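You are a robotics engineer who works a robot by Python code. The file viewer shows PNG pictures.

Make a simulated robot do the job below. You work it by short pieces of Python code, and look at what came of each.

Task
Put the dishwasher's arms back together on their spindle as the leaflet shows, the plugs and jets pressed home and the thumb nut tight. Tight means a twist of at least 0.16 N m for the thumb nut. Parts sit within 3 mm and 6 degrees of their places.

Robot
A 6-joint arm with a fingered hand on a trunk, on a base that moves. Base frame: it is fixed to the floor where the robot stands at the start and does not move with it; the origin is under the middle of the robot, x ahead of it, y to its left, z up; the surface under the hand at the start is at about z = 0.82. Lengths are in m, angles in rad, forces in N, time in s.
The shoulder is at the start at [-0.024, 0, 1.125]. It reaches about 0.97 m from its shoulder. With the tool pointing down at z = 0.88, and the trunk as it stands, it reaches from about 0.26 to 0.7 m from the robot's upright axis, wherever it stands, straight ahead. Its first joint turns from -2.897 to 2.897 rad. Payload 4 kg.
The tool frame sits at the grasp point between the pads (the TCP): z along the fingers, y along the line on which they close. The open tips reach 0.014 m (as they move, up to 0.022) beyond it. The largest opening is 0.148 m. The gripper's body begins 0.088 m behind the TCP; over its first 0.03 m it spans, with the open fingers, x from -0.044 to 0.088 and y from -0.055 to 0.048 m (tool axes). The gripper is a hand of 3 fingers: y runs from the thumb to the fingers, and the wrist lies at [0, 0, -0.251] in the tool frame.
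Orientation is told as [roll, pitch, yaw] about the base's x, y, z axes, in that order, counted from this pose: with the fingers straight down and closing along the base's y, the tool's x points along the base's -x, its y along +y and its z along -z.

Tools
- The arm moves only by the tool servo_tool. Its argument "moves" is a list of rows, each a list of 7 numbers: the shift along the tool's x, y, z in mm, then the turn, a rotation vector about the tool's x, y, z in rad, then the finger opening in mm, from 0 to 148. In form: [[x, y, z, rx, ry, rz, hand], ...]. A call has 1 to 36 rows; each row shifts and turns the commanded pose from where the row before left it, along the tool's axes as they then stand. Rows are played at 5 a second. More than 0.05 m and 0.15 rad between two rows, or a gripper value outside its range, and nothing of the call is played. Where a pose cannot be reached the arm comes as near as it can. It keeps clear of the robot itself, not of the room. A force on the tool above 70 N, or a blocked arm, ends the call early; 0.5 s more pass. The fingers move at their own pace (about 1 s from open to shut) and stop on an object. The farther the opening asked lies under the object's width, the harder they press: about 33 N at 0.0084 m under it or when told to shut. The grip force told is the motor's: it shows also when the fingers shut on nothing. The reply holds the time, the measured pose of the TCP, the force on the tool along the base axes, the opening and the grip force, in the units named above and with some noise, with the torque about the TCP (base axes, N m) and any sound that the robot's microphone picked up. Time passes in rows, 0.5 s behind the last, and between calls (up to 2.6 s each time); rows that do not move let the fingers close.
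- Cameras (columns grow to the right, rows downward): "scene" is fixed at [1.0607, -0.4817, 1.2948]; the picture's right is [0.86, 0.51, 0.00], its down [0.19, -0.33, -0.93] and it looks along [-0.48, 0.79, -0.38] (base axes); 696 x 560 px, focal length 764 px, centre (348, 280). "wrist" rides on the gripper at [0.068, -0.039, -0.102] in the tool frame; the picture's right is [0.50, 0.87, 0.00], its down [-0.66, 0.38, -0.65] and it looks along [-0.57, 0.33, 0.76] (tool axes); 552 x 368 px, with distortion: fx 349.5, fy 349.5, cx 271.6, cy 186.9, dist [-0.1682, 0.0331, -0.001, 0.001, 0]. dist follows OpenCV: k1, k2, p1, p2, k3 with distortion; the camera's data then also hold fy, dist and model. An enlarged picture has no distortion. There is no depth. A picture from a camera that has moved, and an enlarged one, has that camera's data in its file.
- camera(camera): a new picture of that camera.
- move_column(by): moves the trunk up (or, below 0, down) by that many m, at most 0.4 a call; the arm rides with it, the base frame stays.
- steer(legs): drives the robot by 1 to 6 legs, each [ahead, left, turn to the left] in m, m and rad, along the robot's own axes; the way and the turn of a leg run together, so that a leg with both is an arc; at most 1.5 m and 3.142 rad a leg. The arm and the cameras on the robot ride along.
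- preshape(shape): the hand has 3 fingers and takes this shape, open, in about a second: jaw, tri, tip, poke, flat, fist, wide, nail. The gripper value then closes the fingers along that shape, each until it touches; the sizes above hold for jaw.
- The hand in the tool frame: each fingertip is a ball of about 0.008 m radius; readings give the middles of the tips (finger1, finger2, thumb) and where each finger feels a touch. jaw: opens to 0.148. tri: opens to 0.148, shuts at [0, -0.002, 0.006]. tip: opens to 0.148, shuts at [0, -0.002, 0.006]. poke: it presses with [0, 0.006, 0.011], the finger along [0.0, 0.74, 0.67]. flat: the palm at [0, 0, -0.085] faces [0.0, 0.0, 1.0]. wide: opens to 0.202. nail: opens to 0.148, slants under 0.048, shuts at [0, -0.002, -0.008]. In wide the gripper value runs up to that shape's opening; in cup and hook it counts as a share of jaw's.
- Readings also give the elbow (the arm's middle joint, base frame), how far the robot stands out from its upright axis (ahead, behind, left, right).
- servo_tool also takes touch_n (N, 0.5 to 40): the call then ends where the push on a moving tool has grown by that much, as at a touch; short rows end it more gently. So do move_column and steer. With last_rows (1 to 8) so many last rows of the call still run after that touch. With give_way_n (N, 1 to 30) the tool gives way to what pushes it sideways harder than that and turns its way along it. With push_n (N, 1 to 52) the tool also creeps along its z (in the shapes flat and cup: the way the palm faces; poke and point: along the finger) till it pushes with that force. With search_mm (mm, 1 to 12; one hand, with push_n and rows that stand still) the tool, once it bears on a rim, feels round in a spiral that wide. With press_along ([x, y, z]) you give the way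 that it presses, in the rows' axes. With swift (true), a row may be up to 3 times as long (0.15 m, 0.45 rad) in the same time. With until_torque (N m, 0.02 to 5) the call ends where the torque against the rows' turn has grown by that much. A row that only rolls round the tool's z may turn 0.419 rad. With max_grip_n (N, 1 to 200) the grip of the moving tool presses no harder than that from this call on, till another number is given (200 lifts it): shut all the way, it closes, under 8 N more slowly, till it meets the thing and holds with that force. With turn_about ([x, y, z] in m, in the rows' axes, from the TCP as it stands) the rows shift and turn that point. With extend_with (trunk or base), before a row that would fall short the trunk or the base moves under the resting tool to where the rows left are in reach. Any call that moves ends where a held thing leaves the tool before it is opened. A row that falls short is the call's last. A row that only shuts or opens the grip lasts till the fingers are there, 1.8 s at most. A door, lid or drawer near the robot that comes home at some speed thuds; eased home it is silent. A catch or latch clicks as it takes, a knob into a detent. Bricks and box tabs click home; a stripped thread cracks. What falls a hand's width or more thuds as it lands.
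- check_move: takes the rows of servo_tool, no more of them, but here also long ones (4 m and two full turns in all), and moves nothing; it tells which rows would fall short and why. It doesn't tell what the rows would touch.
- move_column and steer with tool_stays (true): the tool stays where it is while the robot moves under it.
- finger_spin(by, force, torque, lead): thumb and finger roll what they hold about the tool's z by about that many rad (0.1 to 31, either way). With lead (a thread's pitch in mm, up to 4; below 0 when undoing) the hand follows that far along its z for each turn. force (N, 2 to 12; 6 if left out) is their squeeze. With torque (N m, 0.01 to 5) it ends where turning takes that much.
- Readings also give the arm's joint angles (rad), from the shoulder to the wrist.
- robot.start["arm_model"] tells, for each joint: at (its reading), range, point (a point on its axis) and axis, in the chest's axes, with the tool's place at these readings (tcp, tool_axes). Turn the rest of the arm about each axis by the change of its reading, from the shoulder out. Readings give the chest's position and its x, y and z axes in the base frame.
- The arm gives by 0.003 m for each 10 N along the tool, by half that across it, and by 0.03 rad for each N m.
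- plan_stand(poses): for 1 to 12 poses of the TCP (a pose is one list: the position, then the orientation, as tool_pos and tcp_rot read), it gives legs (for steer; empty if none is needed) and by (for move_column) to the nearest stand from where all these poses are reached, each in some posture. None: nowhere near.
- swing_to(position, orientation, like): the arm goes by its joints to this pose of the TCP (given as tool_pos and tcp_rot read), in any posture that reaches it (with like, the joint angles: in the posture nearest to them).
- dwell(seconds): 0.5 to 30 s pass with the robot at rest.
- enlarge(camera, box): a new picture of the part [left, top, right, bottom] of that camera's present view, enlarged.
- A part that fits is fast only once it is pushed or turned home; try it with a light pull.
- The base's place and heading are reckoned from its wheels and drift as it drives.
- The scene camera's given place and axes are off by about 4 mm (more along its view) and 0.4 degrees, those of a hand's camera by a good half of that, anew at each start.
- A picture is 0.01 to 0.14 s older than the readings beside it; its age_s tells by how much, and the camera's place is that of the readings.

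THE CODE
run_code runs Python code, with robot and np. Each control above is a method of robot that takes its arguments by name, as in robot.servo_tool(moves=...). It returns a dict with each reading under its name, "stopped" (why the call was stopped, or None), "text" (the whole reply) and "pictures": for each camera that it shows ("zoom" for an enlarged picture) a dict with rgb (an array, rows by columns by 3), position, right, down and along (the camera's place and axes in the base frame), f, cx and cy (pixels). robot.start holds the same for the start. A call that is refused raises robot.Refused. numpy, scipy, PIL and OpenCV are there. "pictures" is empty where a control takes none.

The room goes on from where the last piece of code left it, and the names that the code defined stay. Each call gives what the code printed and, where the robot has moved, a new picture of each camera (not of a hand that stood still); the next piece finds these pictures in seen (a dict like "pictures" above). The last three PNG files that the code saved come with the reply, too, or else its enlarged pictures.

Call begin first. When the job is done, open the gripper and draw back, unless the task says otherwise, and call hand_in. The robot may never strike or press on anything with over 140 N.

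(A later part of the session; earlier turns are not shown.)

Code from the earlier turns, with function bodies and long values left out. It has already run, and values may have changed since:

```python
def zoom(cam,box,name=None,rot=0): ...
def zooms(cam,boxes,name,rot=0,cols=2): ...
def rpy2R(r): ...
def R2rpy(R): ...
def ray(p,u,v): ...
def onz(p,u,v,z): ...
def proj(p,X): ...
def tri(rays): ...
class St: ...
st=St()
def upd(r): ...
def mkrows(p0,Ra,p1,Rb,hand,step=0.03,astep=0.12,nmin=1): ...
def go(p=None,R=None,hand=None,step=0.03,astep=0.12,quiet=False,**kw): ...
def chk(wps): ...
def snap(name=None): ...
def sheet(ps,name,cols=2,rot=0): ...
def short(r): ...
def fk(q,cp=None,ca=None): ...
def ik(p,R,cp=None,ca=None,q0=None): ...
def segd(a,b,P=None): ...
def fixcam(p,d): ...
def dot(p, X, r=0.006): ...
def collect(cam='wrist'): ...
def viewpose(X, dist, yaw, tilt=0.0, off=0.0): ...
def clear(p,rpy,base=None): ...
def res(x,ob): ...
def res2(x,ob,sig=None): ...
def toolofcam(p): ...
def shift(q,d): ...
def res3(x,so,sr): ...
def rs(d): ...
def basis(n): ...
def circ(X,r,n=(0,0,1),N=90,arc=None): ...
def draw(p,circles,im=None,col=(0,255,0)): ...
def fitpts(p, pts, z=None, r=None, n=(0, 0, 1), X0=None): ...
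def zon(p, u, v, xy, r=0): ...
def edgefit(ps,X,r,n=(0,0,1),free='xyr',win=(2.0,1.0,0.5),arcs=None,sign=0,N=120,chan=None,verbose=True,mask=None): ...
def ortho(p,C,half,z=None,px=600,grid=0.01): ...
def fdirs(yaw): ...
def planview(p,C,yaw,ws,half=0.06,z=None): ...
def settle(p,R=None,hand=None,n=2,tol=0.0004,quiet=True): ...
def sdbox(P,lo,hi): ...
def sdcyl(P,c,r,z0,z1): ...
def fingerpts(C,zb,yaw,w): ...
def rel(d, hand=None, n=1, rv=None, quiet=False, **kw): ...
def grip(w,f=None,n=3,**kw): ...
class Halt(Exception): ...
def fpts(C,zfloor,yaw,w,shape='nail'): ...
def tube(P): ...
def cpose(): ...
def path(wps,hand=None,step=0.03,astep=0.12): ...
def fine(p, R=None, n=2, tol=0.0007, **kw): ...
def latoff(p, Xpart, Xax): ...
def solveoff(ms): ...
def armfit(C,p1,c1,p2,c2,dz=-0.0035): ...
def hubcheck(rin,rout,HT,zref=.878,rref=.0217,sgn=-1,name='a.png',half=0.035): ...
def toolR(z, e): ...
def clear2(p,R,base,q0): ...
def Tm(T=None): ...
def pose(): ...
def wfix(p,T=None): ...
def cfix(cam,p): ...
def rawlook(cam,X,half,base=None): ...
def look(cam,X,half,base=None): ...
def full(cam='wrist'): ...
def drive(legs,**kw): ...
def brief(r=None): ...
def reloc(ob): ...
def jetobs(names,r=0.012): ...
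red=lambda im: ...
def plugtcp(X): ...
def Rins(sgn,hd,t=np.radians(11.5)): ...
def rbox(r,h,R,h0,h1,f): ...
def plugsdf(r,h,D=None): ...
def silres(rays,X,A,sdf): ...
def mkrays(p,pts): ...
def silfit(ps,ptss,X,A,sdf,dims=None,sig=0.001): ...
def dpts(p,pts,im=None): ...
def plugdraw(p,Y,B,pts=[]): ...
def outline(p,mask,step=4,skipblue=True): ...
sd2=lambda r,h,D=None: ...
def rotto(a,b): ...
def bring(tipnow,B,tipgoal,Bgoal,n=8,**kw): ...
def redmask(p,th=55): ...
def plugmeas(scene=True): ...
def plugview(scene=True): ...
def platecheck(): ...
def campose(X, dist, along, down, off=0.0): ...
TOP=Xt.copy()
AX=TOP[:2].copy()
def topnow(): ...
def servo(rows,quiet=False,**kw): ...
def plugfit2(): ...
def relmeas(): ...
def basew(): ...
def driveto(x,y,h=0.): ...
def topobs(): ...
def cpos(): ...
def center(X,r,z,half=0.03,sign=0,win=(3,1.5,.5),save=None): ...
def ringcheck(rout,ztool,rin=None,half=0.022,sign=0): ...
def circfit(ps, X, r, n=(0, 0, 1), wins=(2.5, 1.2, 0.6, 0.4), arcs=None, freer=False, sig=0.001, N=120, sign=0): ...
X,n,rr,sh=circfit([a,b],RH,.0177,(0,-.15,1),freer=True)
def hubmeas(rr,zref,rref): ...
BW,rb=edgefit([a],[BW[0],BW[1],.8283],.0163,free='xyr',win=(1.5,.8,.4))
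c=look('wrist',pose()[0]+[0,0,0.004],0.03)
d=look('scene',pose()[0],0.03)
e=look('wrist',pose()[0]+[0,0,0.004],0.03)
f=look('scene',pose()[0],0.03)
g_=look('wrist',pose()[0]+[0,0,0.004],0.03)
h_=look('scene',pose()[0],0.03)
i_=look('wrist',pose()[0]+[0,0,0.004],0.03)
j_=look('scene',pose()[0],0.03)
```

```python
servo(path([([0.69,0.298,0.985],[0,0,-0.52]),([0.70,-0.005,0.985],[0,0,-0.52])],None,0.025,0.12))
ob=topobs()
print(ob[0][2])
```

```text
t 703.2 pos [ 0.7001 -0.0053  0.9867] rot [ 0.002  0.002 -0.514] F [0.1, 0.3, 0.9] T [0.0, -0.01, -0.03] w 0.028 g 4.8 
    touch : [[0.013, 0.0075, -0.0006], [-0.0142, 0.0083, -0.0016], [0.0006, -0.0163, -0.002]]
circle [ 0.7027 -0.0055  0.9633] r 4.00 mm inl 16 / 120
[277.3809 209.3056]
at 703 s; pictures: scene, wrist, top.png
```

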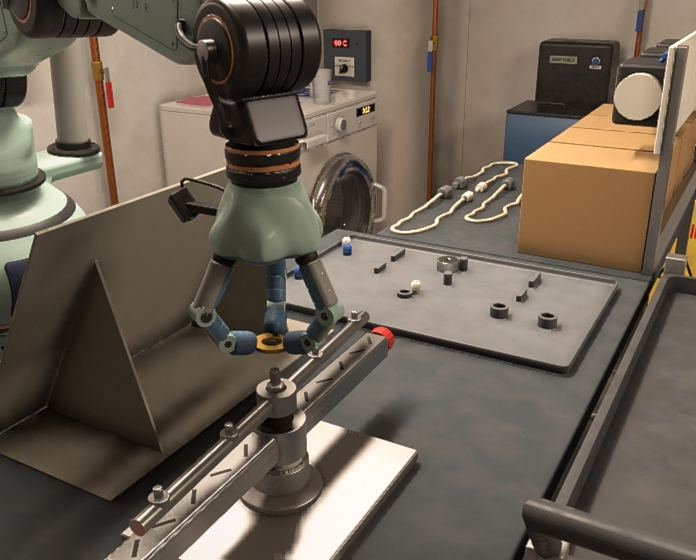

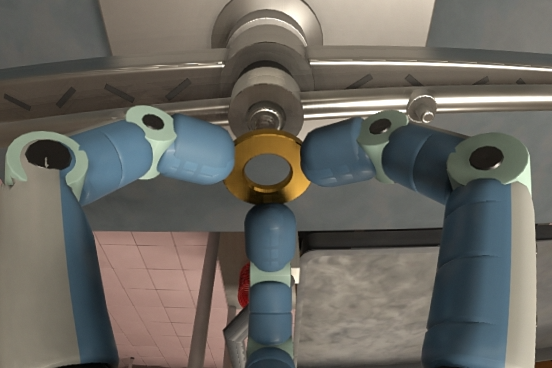

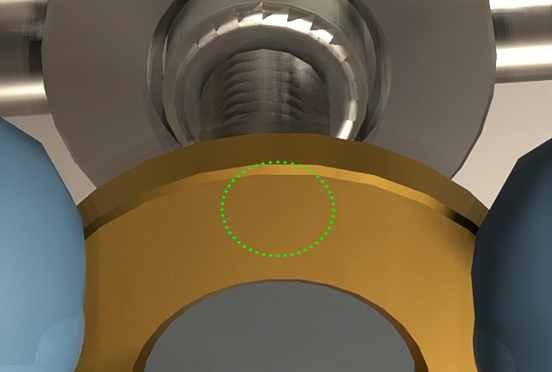

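```python
def wcheck(rout,ztool,zhub=0.9446,rhub=None,save='a.png'):
    rhub=rhub or rr
    tp,tR=cpos();Hc=tp+tR@np.array([0,0,ztool])
    a=look('wrist',(Hc+np.r_[AX,zhub])/2,0.035);b=look('scene',(Hc+TOP)/2-[0,0,.004],0.025)
    Xw,_=edgefit([a],Hc,rout,free='xy',win=(2.5,1.2,.5));Xs,_=edgefit([b],Xw,rout,free='xz',win=(2.5,1.2,.5))
    Hw,_=edgefit([a],np.r_[AX,zhub],rhub,free='xy',win=(3,1.5,.5));Hs,_=edgefit([b],np.r_[AX,zhub],rhub,free='xz',win=(2,1.2,.5))
    sheet([draw(a,[(Xw,rout),(Hw,rhub)]),draw(b,[(Xs,rout),(Hs,rhub)])],save,2)
    print('tp',tp,'Xw',Xw,'Hw',Hw,'Xs',Xs,'Hs',Hs)
    return solveoff([latoff(a,Xw,Hw),latoff(b,Xs,Hs)])
o=wcheck(rb,-0.0028)
```

```text
circle [ 0.7004 -0.0055  0.9879] r 16.60 mm inl 38 / 120
circle [ 0.7001 -0.0055  0.987 ] r 16.60 mm inl 26 / 120
circle [ 0.702  -0.0064  0.9446] r 17.71 mm inl 69 / 120
circle [ 0.7015 -0.0055  0.9445] r 17.71 mm inl 57 / 120
tp [ 0.6999 -0.0046  0.9851] Xw [ 0.7004 -0.0055  0.9879] Hw [ 0.702  -0.0064  0.9446] Xs [ 0.7001 -0.0055  0.987 ] Hs [ 0.7015 -0.0055  0.9445]
offset mm [-2.0078  0.852 ] lateral [-0.8264 -1.0879]
at 703 s; pictures: a.png
```

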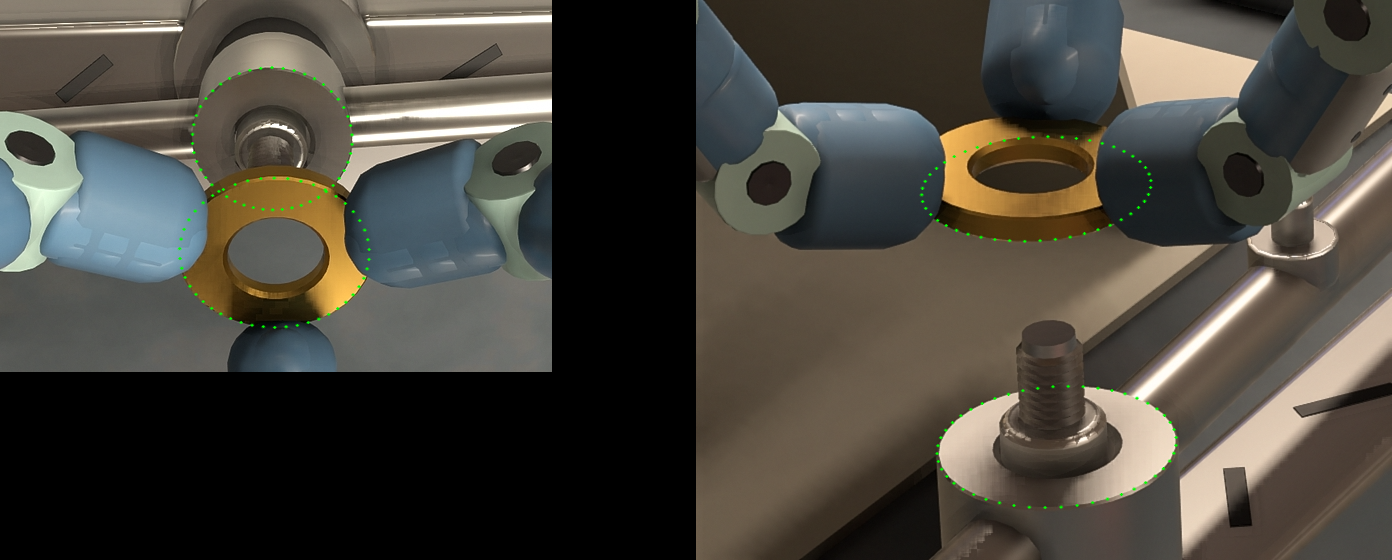

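```python
rel([0.0024,-0.0008,-0.017],n=5,touch_n=2)
a=look('wrist',TOP,0.025);b=look('scene',TOP-[0,0,.002],0.02)
sheet([a,b],'a.png',2)
```

```text
t 704.6 pos [ 0.7013 -0.0055  0.9687] rot [ 0.002  0.002 -0.514] F [-0.9, -0.5, 0.1] T [-0.01, 0.02, 0.0] w 0.028 g 4.8 
    touch : [[0.0134, 0.0082, -0.0014], [-0.0139, 0.0079, -0.0019], [0.0009, -0.0168, -0.0018]]
at 705 s; pictures: scene, wrist, a.png
```

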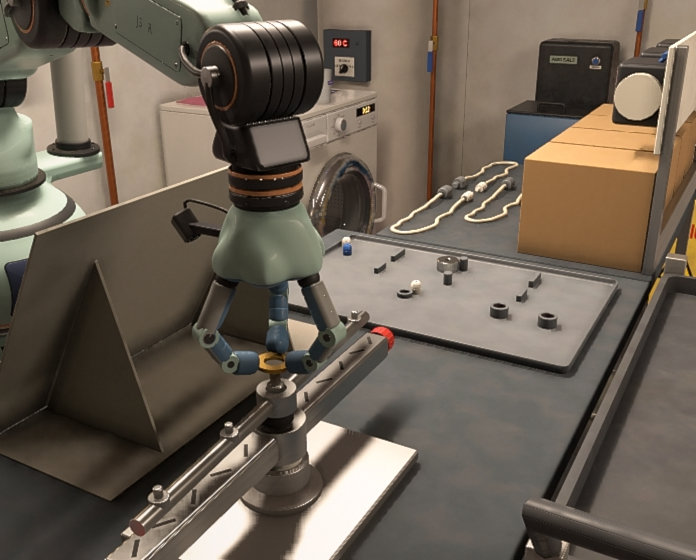

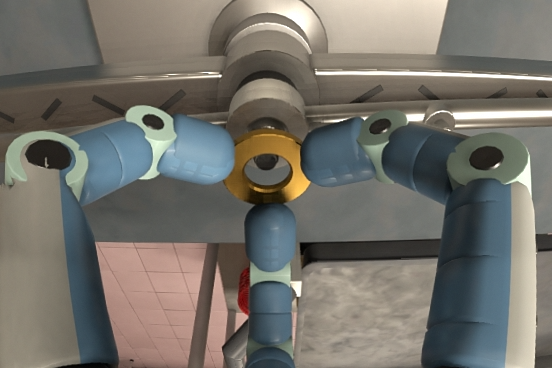

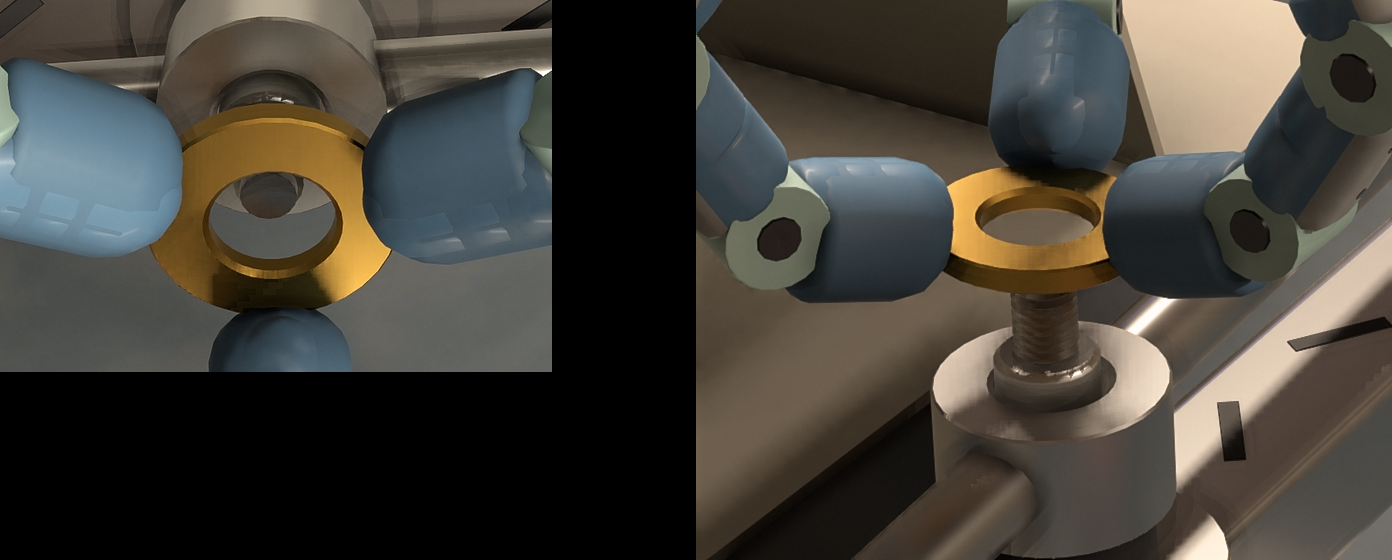

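```python
rel([0.0002,-0.0003,-0.015],n=8,touch_n=2)
a=look('wrist',TOP-[0,0,.01],0.025);b=look('scene',TOP-[0,0,.01],0.02)
sheet([a,b],'a.png',2)
```

```text
t 706.5 pos [ 0.7022 -0.0025  0.9533] rot [ 0.002  0.002 -0.514] F [0.5, 0.2, 0.8] T [0.0, -0.02, 0.0] w 0.0273 g 5.4 
    touch : [[0.0142, 0.0074, -0.0011], [-0.0142, 0.0078, -0.002], [0.0023, -0.0185, -0.0009]]
at 706 s; pictures: scene, wrist, a.png
```

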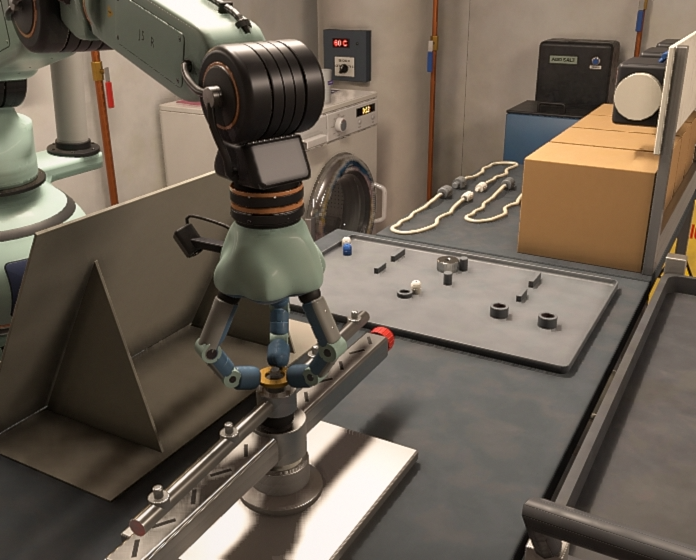

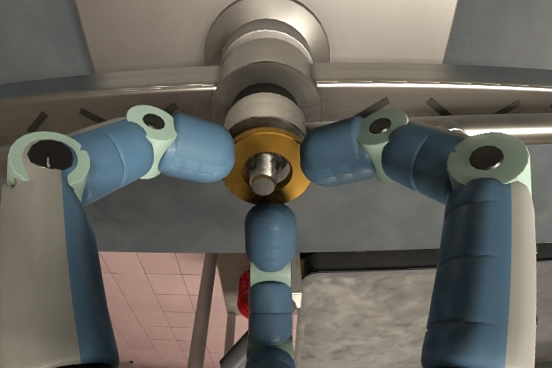

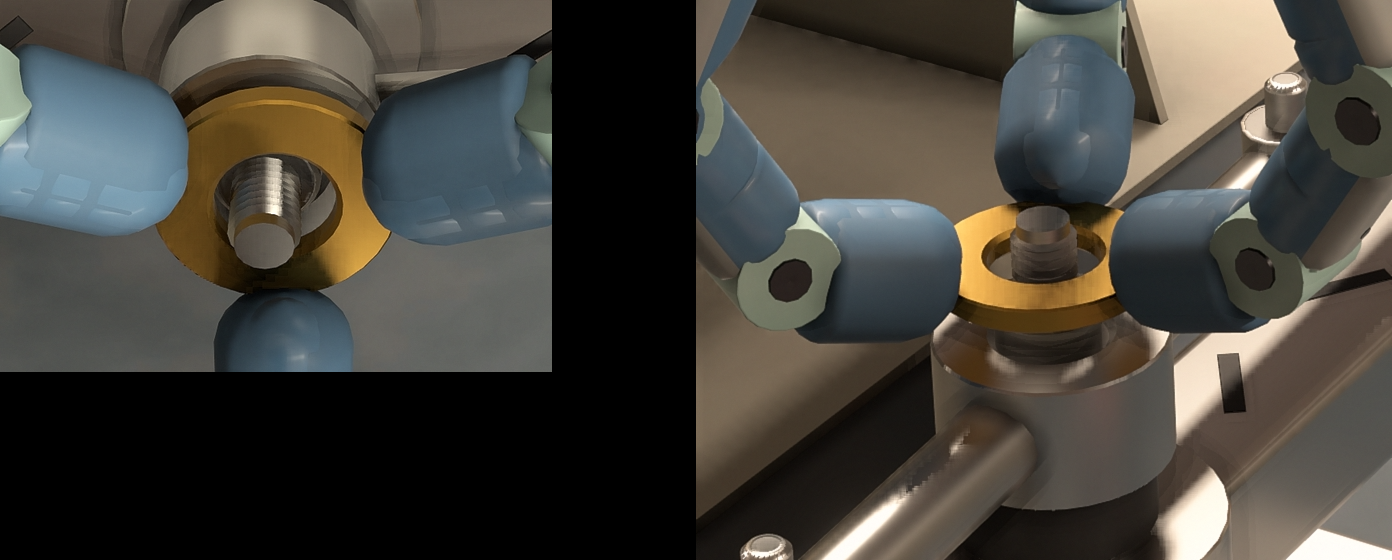

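```python
rel([0.001,-0.0016,0],n=2)
a=look('wrist',TOP-[0,0,.01],0.025);b=look('scene',TOP-[0,0,.01],0.02)
rel([0,0,-0.012],n=10,touch_n=2.5,give_way_n=1)
c=look('wrist',TOP-[0,0,.01],0.025);d=look('scene',TOP-[0,0,.01],0.02)
sheet([a,b,c,d],'a.png',2)
```

```text
t 707.1 pos [ 0.7022 -0.0065  0.9531] rot [ 0.002  0.    -0.514] F [0.5, -0.5, -0.7] T [0.01, -0.01, -0.02] w 0.0273 g 5.0 
    touch : [[0.0139, 0.0077, -0.0008], [-0.0144, 0.0072, -0.0011], [0.0018, -0.0179, -0.0009]]
t 709.5 pos [ 0.703  -0.0064  0.9457] rot [ 0.002  0.    -0.514] F [0.3, 0.0, 0.0] T [0.0, 0.0, 0.0] w 0.028 g 4.9 STOP stopped in row 10: the force on the tool changed by as much as was asked; the commanded pose now lies on the row's line, as far along as the tool got
    touch : [[0.0141, 0.0082, -0.0012], [-0.0141, 0.0072, -0.0026], [0.0008, -0.0172, -0.0015]]
at 709 s; pictures: scene, wrist, a.png
```

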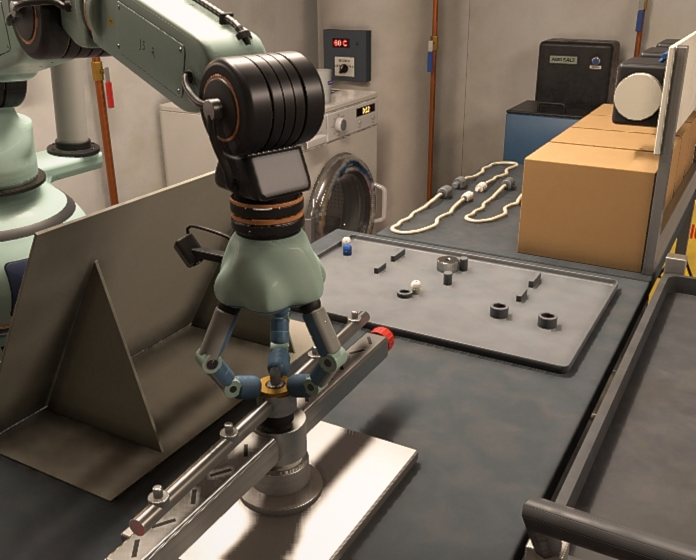

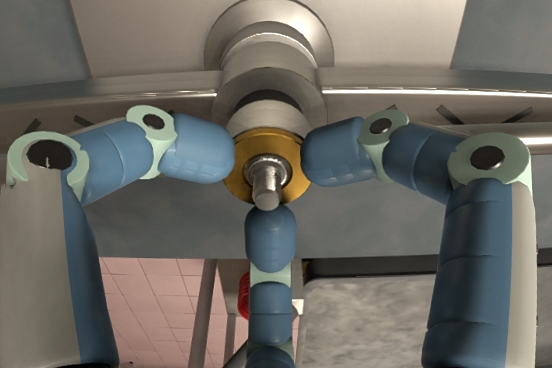

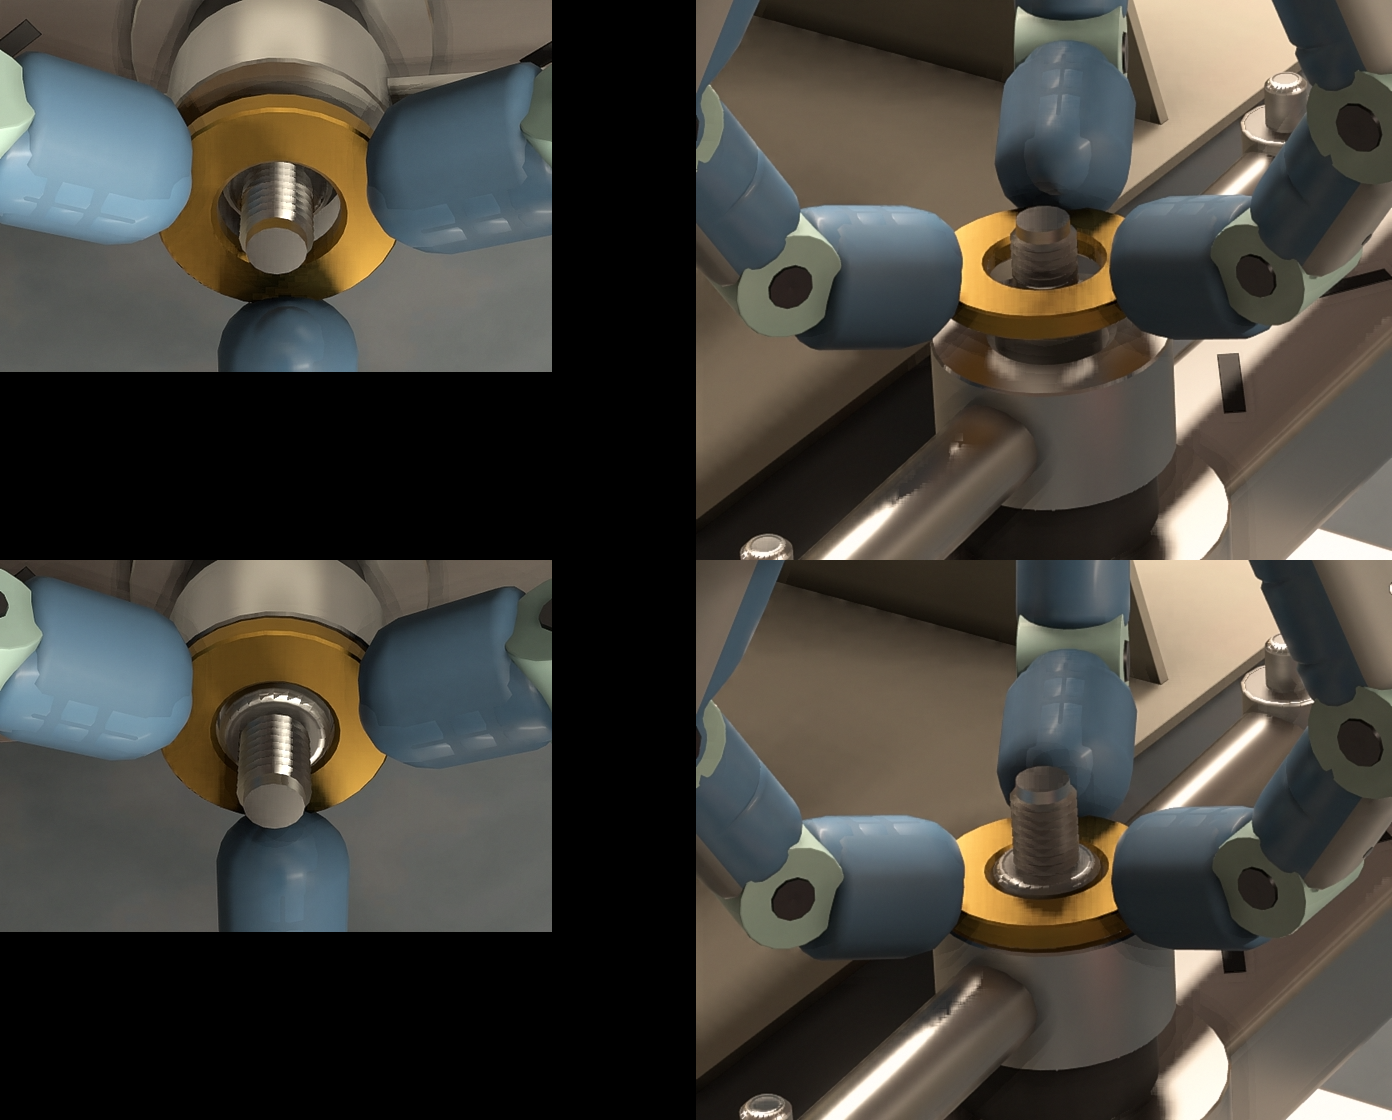

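```python
rel([0,0,-0.0006],n=1)
grip(40,n=4)
rel([0,0,0.06],n=4)
a=look('wrist',TOP-[0,0,.012],0.025);b=look('scene',TOP-[0,0,.012],0.02)
sheet([a,b],'a.png',2)
ob=topobs();reloc(ob)
print(basew(),topnow())
```

```text
t 709.8 pos [ 0.7031 -0.0064  0.9456] rot [ 0.002  0.    -0.514] F [-0.2, 0.0, 2.6] T [-0.01, 0.0, 0.02] w 0.028 g 4.7 
    touch : [[0.0141, 0.0077, -0.0018], [-0.0136, 0.0078, -0.0029], [0.0005, -0.0172, -0.0012]]
t 711.4 pos [ 0.7014 -0.0049  0.9441] rot [ 0.002  0.    -0.514] F [0.11, 0.12, 0.63] T [-0.01, 0.01, 0.02] w 0.039 g 0.0 
t 712.6 pos [ 0.7026 -0.0053  1.0051] rot [ 0.002  0.    -0.514] F [-0.4, 0.6, 0.2] T [0.02, 0.03, -0.01] w 0.039 g 0.0 
circle [ 0.7028 -0.0056  0.9633] r 4.00 mm inl 68 / 120
T [-8.225   2.3053  8.6693] res [-0. -0. -0.]
[0.0376 0.2111 0.0087] [ 0.701  -0.0055  0.9633]
at 713 s; pictures: scene, wrist, a.png, top.png
```

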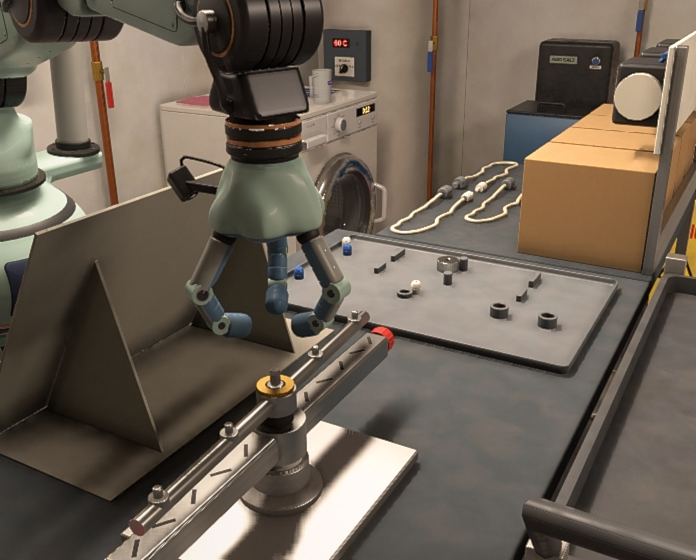

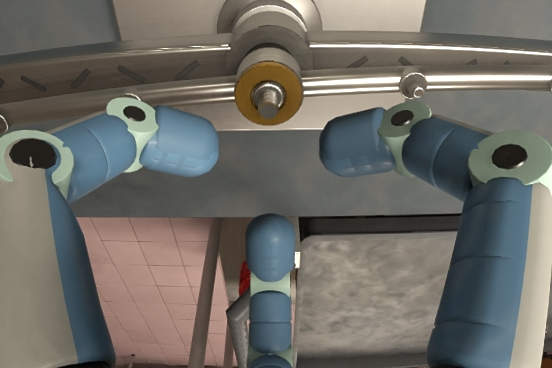

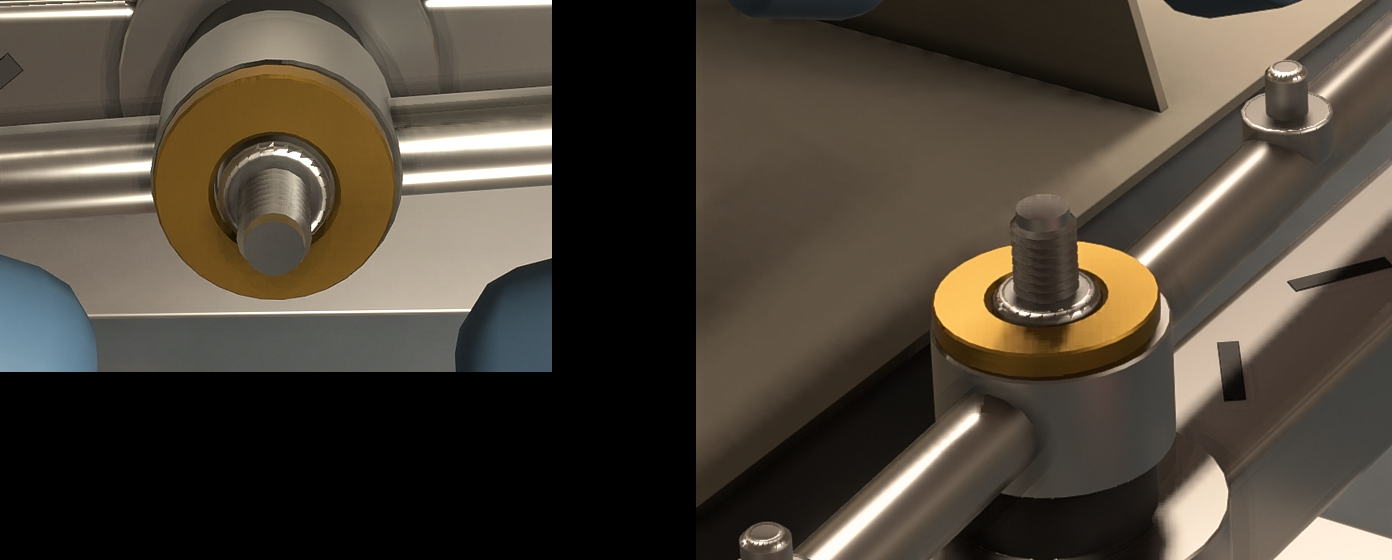

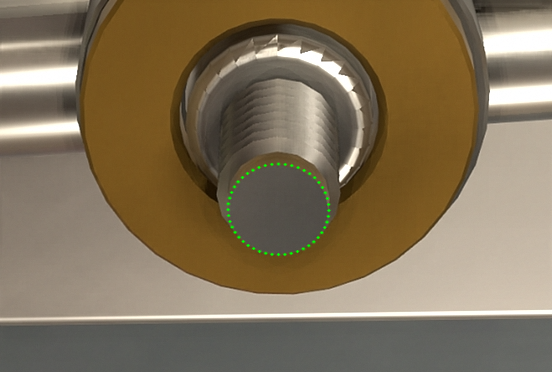

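```python
for yw in (-0.52,0,0.3):
    clear([0.603,0.612,0.84],[0,0,yw]);clear([0.603,0.612,0.95],[0,0,yw])
clear([0.69,0.3,1.0],[0,0,-0.52])
b=look('scene',[0.605,0.612,0.84],0.04)
sheet([b],'a.png',1)
```

```text
[0.603 0.612 0.84 ] [ 0.    0.   -0.52] err 0.0000 q [-0.61  1.25  0.    0.74 -0.05  1.08 -0.42] forearm 0.199 hand 0.299 cam 0.295
[0.603 0.612 0.95 ] [ 0.    0.   -0.52] err 0.0000 q [-0.62  1.08  0.    0.77 -0.05  1.23 -0.42] forearm 0.243 hand 0.299 cam 0.285
[0.603 0.612 0.84 ] [0. 0. 0.] err 0.0000 q [-0.61  1.25  0.    0.74 -0.05  1.08 -0.94] forearm 0.199 hand 0.299 cam 0.261
[0.603 0.612 0.95 ] [0. 0. 0.] err 0.0000 q [-0.62  1.08  0.    0.77 -0.05  1.23 -0.94] forearm 0.243 hand 0.299 cam 0.248
[0.603 0.612 0.84 ] [0.  0.  0.3] err 0.0000 q [-0.61  1.25  0.    0.74 -0.05  1.08 -1.24] forearm 0.199 hand 0.299 cam 0.248
[0.603 0.612 0.95 ] [0.  0.  0.3] err 0.0000 q [-0.62  1.08  0.    0.77 -0.05  1.23 -1.24] forearm 0.243 hand 0.299 cam 0.232
[0.69 0.3  1.  ] [ 0.    0.   -0.52] err 0.0000 q [-0.14  0.87  0.    1.   -0.01  1.18 -0.91] forearm 0.208 hand 0.179 cam 0.102
at 713 s; pictures: a.png
```

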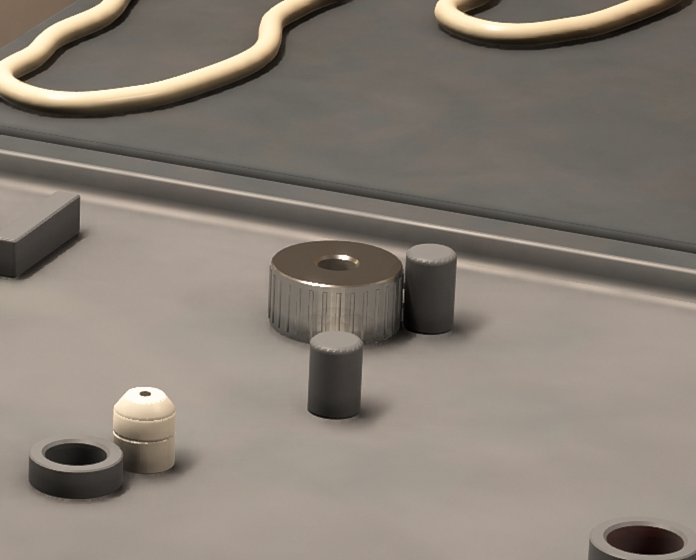

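```python
servo(path([([0.69,0.3,1.0],[0,0,-0.52]),([0.62,0.55,0.96],[0,0,0.2]),([0.603,0.612,0.93],[0,0,0.87])],None,0.04,0.14))
upd(robot.preshape(shape='tip'));st.cmd=None;st.hand=st.r['width']*1000
grip(48,n=6)
print(st.r['fingertips'])
NUT=np.array([0.603,0.612,0.842])
a=look('wrist',NUT,0.035);b=look('scene',NUT,0.03)
X,rn=edgefit([a,b],NUT,0.018,free='xyzr',win=(3,1.5,.6))
sheet([draw(a,[(X,rn)]),draw(b,[(X,rn)])],'a.png',2)
```

```text
t 717.1 pos [0.6043 0.6111 0.9298] rot [-0.004  0.002  0.87 ] F [-0.7, -0.5, 0.0] T [0.01, 0.03, 0.02] w 0.039 g 0.0 
t 720.9 pos [0.6041 0.6111 0.9297] rot [-0.004  0.001  0.871] F [0.11, 0.06, 0.0] T [0.0, -0.02, -0.02] w 0.0479 g 0.1 
[[0.0272, 0.0156, 0.0062], [-0.0274, 0.0153, 0.0047], [0.0006, -0.0316, 0.0062]]
circle [0.601  0.6154 0.8404] r 17.85 mm inl 106 / 240
at 721 s; pictures: scene, wrist, a.png
```

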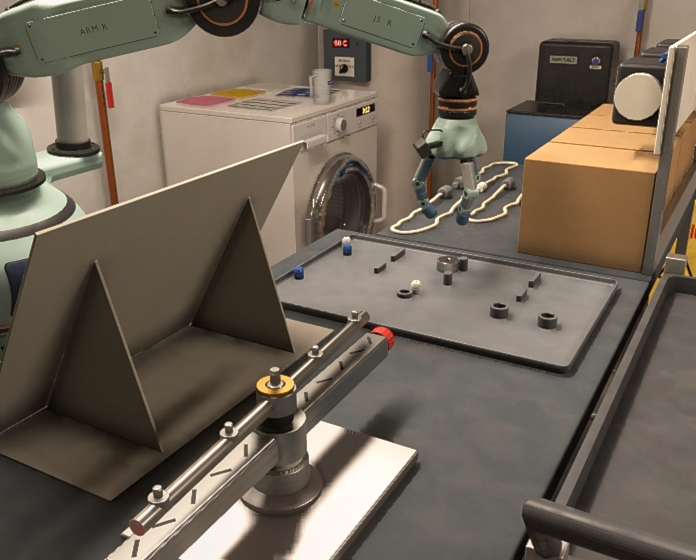

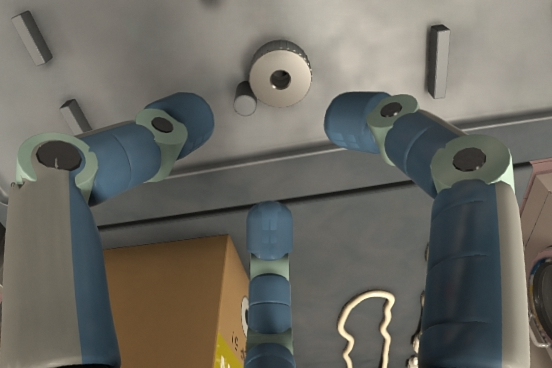

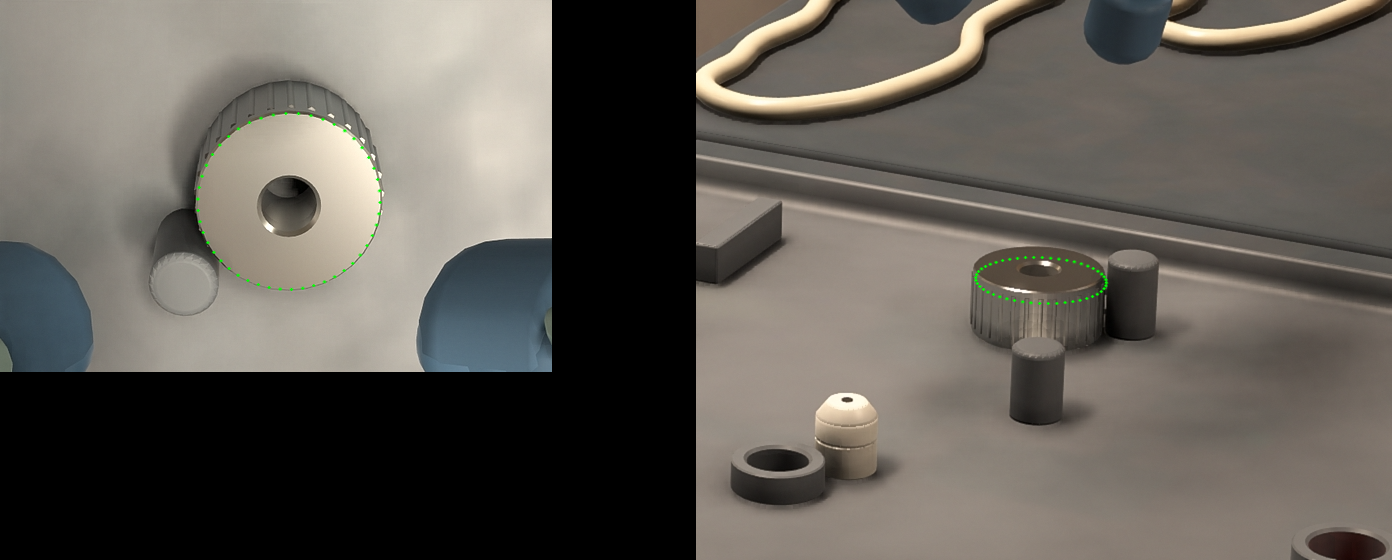

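```python
rn=0.01785;NUT=X.copy()
o=NUT-cpos()[0];print(o)
rel([o[0],o[1],-0.062],n=4)
Y,o=center(NUT,rn,0.8405,save='a.png');print(Y,o)
```

```text
[-0.0051  0.0049 -0.0899]
t 722.2 pos [0.5967 0.6148 0.8662] rot [-0.004  0.003  0.871] F [-0.4, 0.3, -0.4] T [-0.02, 0.0, 0.02] w 0.0477 g 0.1 
circle [0.6016 0.6154 0.8405] r 17.85 mm inl 51 / 120
[0.6016 0.6154 0.8405] [ 0.0029  0.0008 -0.0268]
at 722 s; pictures: scene, wrist, a.png
```

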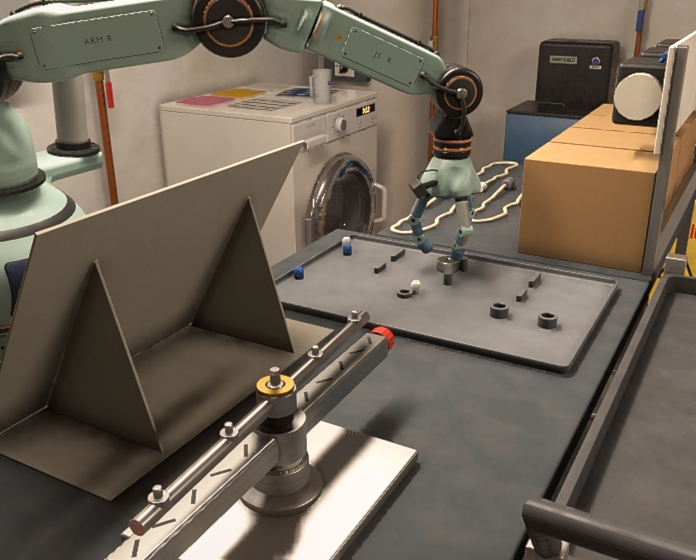

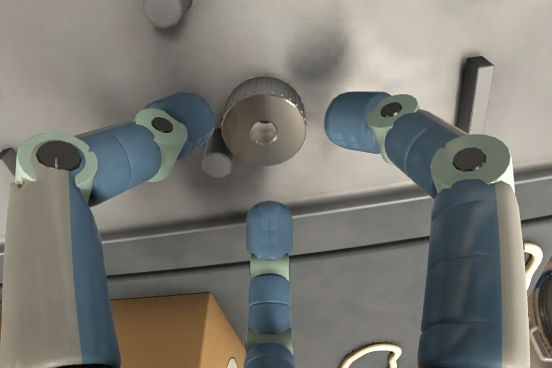

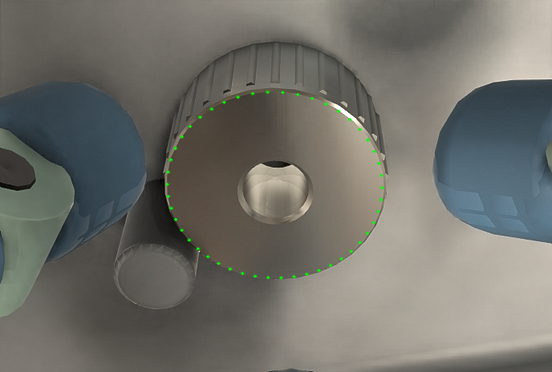

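```python
rel([o[0],o[1],-0.012],n=3,touch_n=2)
Y,o=center(NUT,rn,0.8405);print(Y,o)
rel([o[0]*0.8,o[1]*0.8,-0.006],n=3,touch_n=2)
r=rel([0,0,-0.013],n=10,touch_n=2)
Y,o=center(NUT,rn,0.8405,save='a.png');print(Y,o)
```

```text
t 723.3 pos [0.5993 0.6173 0.855 ] rot [-0.004  0.001  0.871] F [0.7, -0.7, 0.1] T [-0.04, -0.04, 0.02] w 0.0477 g 0.1 
circle [0.6009 0.6161 0.8405] r 17.85 mm inl 43 / 120
[0.6009 0.6161 0.8405] [-0.     -0.0003 -0.0158]
t 724.4 pos [0.6004 0.619  0.8502] rot [-0.004  0.001  0.871] F [-0.1, -0.5, -0.3] T [-0.02, 0.0, -0.01] w 0.0477 g 0.0 
t 726.8 pos [0.6025 0.6176 0.8395] rot [-0.004  0.001  0.871] F [0.7, 0.5, 0.0] T [0.01, 0.03, 0.03] w 0.0479 g 0.0 STOP stopped in row 10: the force on the tool changed by as much as was asked; the commanded pose now lies on the row's line, as far along as the tool got
    touch : [[0.0251, 0.0182, 0.0151], None, None]
circle [0.6005 0.6176 0.8405] r 17.85 mm inl 36 / 120
[0.6005 0.6176 0.8405] [-0.0021  0.0008 -0.0003]
at 727 s; pictures: scene, wrist, a.png
```

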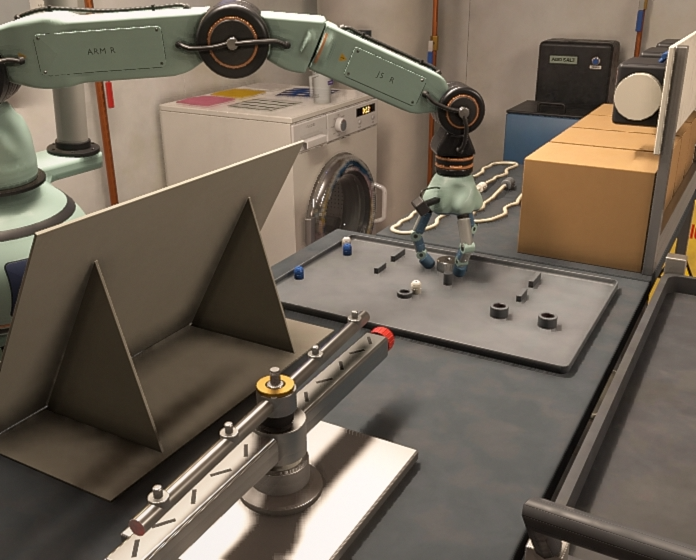

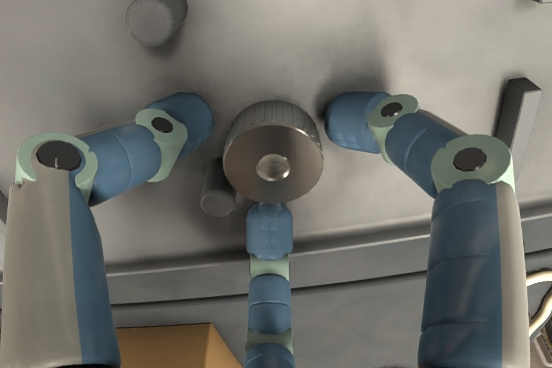

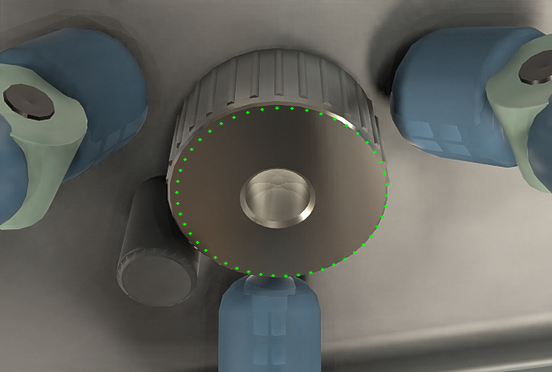

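```python
rel([-0.002,0,0.0009],n=2)
grip(0,7,n=8)
grip(0,14,n=3)
print(st.r['fingertips'])
rel([-0.001,0,0.03],n=6)
upd(robot.dwell(seconds=2));brief()
tp,tR=cpos()
a=look('wrist',tp,0.03);b=look('scene',tp,0.03)
sheet([a,b],'a.png',2)
```

```text
t 727.4 pos [0.601  0.6191 0.8407] rot [-0.004  0.001  0.871] F [0.1, -0.6, -0.2] T [0.03, 0.01, 0.0] w 0.0481 g 0.0 
t 729.6 pos [0.601  0.6191 0.8405] rot [-0.004  0.001  0.871] F [-0.16, -0.08, 0.16] T [0.0, -0.04, -0.01] w 0.0317 g 6.5 
    touch : [[0.0173, 0.0083, 0.006], [-0.0125, 0.0061, 0.006], [0.0008, -0.0194, 0.0061]]
t 730.3 pos [0.6011 0.6191 0.8404] rot [-0.004  0.001  0.871] F [-0.36, 0.04, 0.03] T [0.01, 0.03, 0.02] w 0.031 g 13.7 
    touch : [[0.0163, 0.0091, 0.006], [-0.0116, 0.006, 0.0042], [0.0014, -0.0204, 0.0061]]
[[0.0199, 0.0132, 0.0065], [-0.017, 0.0093, 0.0042], [-0.0001, -0.0249, 0.0067]]
t 732.0 pos [0.5993 0.6179 0.8707] rot [-0.004  0.001  0.871] F [-0.1, -0.1, -0.8] T [0.03, 0.03, -0.04] w 0.0316 g 14.2 
    touch : [[0.0166, 0.0086, 0.0057], [-0.0119, 0.0061, 0.0054], [0.0013, -0.0199, 0.0056]]
t 734.0 pos [0.5993 0.6178 0.8706] rot [-0.004  0.001  0.871] F [-0.12, -0.04, -1.05] T [0.0, 0.0, 0.03] w 0.0314 g 14.1 
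    touch : [[0.0171, 0.0088, 0.0061], [-0.0122, 0.0062, 0.0049], [0.0015, -0.0199, 0.0057]]
at 734 s; pictures: scene, wrist, a.png
```

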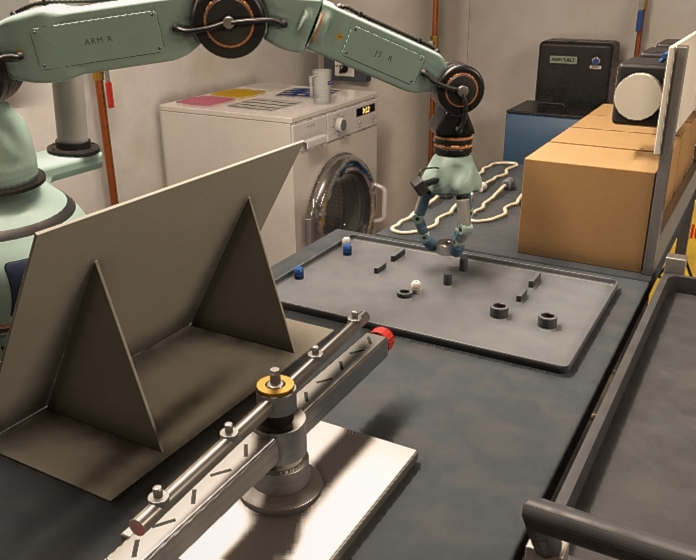

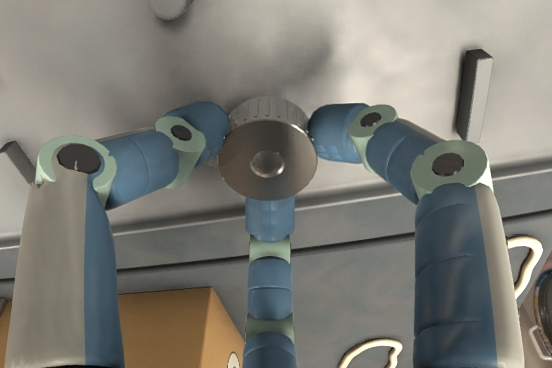

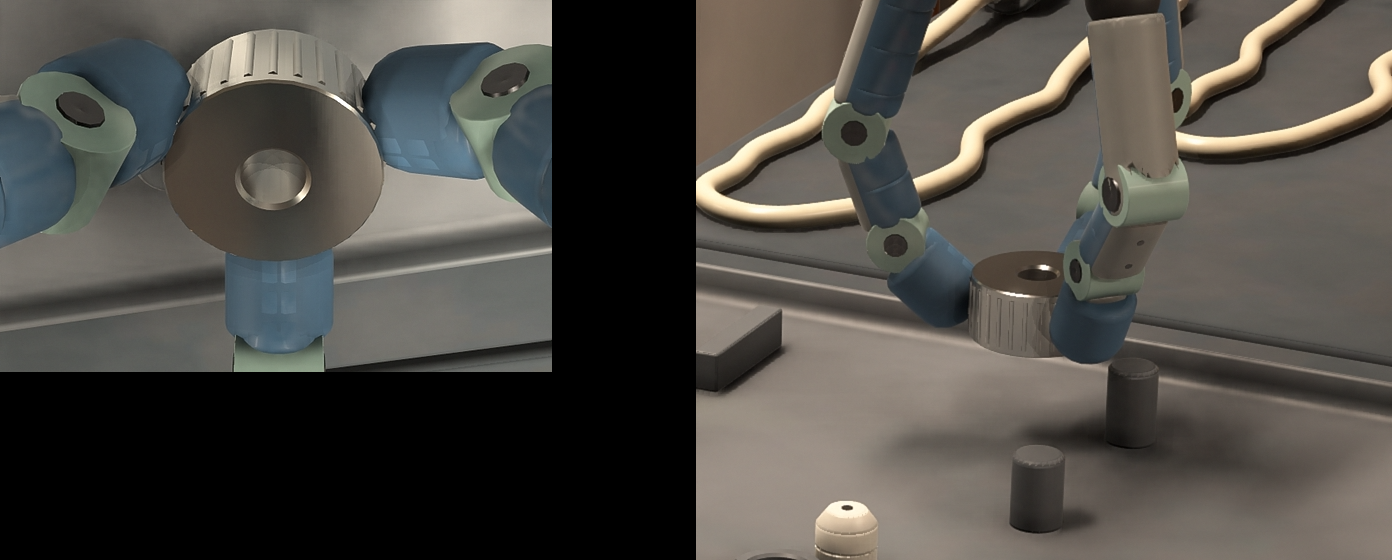

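```python
X,_=edgefit([a],tp+[0,0,-0.001],rn,free='xyz',win=(3,1.5,.5));print('in tool',tR.T@(X-tp)*1000)
X2,_=edgefit([a],tp+[0,0,-0.001],rn,free='xy',win=(3,1.5,.5));print('in tool',tR.T@(X2-tp)*1000)
servo(path([([0.61,0.60,0.93],[0,0,0.87]),([0.69,0.3,1.0],[0,0,0.2]),([0.70,-0.005,1.005],[0,0,-0.52])],None,0.03,0.12))
tp,tR=cpos()
a=look('wrist',tp+[0,0,-0.01],0.035);b=look('scene',tp+[0,0,-0.022],0.028)
sheet([a,b],'a.png',2);print(st.r['fingertips'],st.r["joints allow a turn about the tool's z of"])
```

```text
circle [0.5998 0.6127 0.8755] r 17.85 mm inl 78 / 120
in tool [ 4.1579 -3.0935 -4.2338]
circle [0.6002 0.6176 0.8702] r 17.85 mm inl 33 / 120
in tool [ 0.125  -0.2871  1.0015]
t 739.5 pos [ 0.6979 -0.006   1.0016] rot [ 0.002 -0.001 -0.519] F [-0.1, -0.6, -0.8] T [-0.02, 0.03, 0.0] w 0.0321 g 13.5 
    touch : [[0.0171, 0.0089, 0.0064], [-0.0116, 0.0054, 0.0059], [0.0021, -0.0196, 0.0048]]
[[0.0202, 0.0116, 0.006], [-0.017, 0.0093, 0.0042], [-0.0001, -0.0251, 0.005]] [4.363, -1.571]
at 739 s; pictures: scene, wrist, a.png
```

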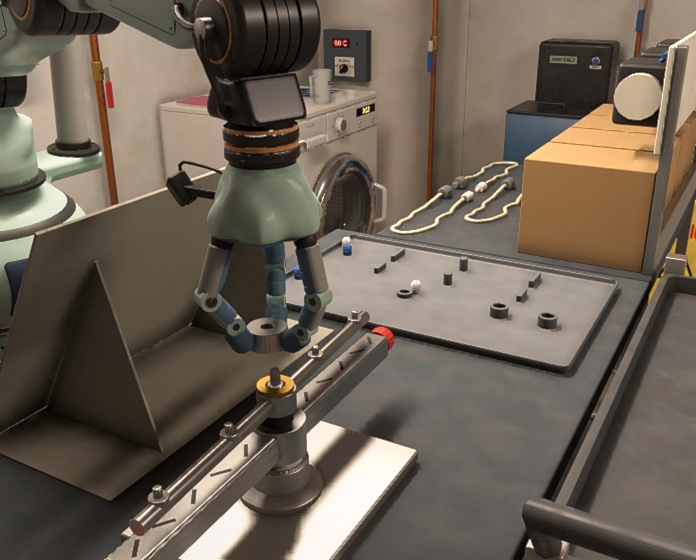

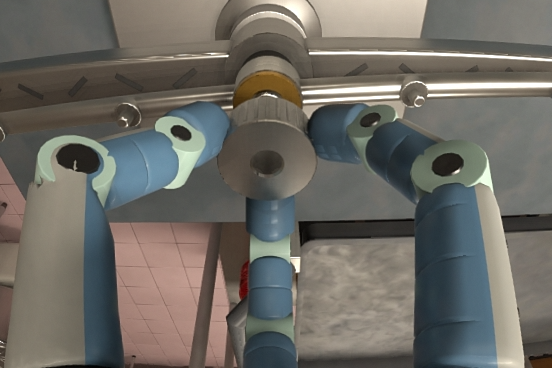

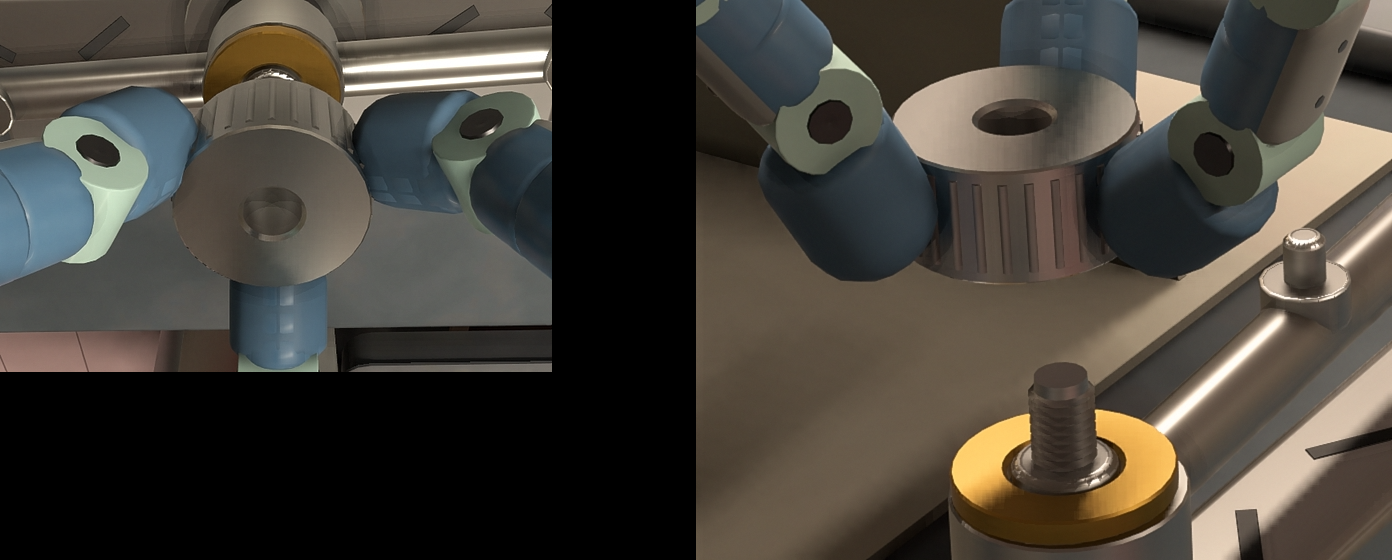

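```python
X0=tp+tR@np.array([0.003,-0.002,-0.003])
Xw,_=edgefit([a],X0,rn,free='xy',win=(3,1.5,.5))
Xs,_=edgefit([b],Xw,rn,free='xz',win=(3,1.5,.5))
print(tri([ray(a,*proj(a,Xw)),ray(b,*proj(b,Xs))]))
o1=circfit([a],Xw,rn,wins=(1.2,.6,.4));o2=circfit([b],Xs,rn,wins=(1.2,.6,.4))
print(o1,o2,tp)
sheet([draw(a,[(Xw,rn)]),draw(b,[(Xs,rn)])],'a.png',2)
```

```text
circle [ 0.6954 -0.0074  1.0042] r 17.85 mm inl 66 / 120
circle [ 0.697  -0.0074  1.0051] r 17.85 mm inl 52 / 120
(array([ 0.6959, -0.007 ,  1.0043]), [0.67, 0.67])
circle [ 0.6956 -0.0074  1.004 ] n [ 0.0053 -0.0101  0.9999] r 17.85 shift [0. 0. 0.] inl 88 / 120
circle [0.6888 0.0026 0.999 ] n [-0.0066 -0.0063  1.    ] r 17.85 shift [0. 0. 0.] inl 92 / 120
(array([ 0.6956, -0.0074,  1.004 ]), array([ 0.0053, -0.0101,  0.9999]), 0.01785, array([0., 0., 0.])) (array([0.6888, 0.0026, 0.999 ]), array([-0.0066, -0.0063,  1.    ]), 0.01785, array([0., 0., 0.])) [ 0.6992 -0.0065  1.0012]
at 739 s; pictures: a.png
```

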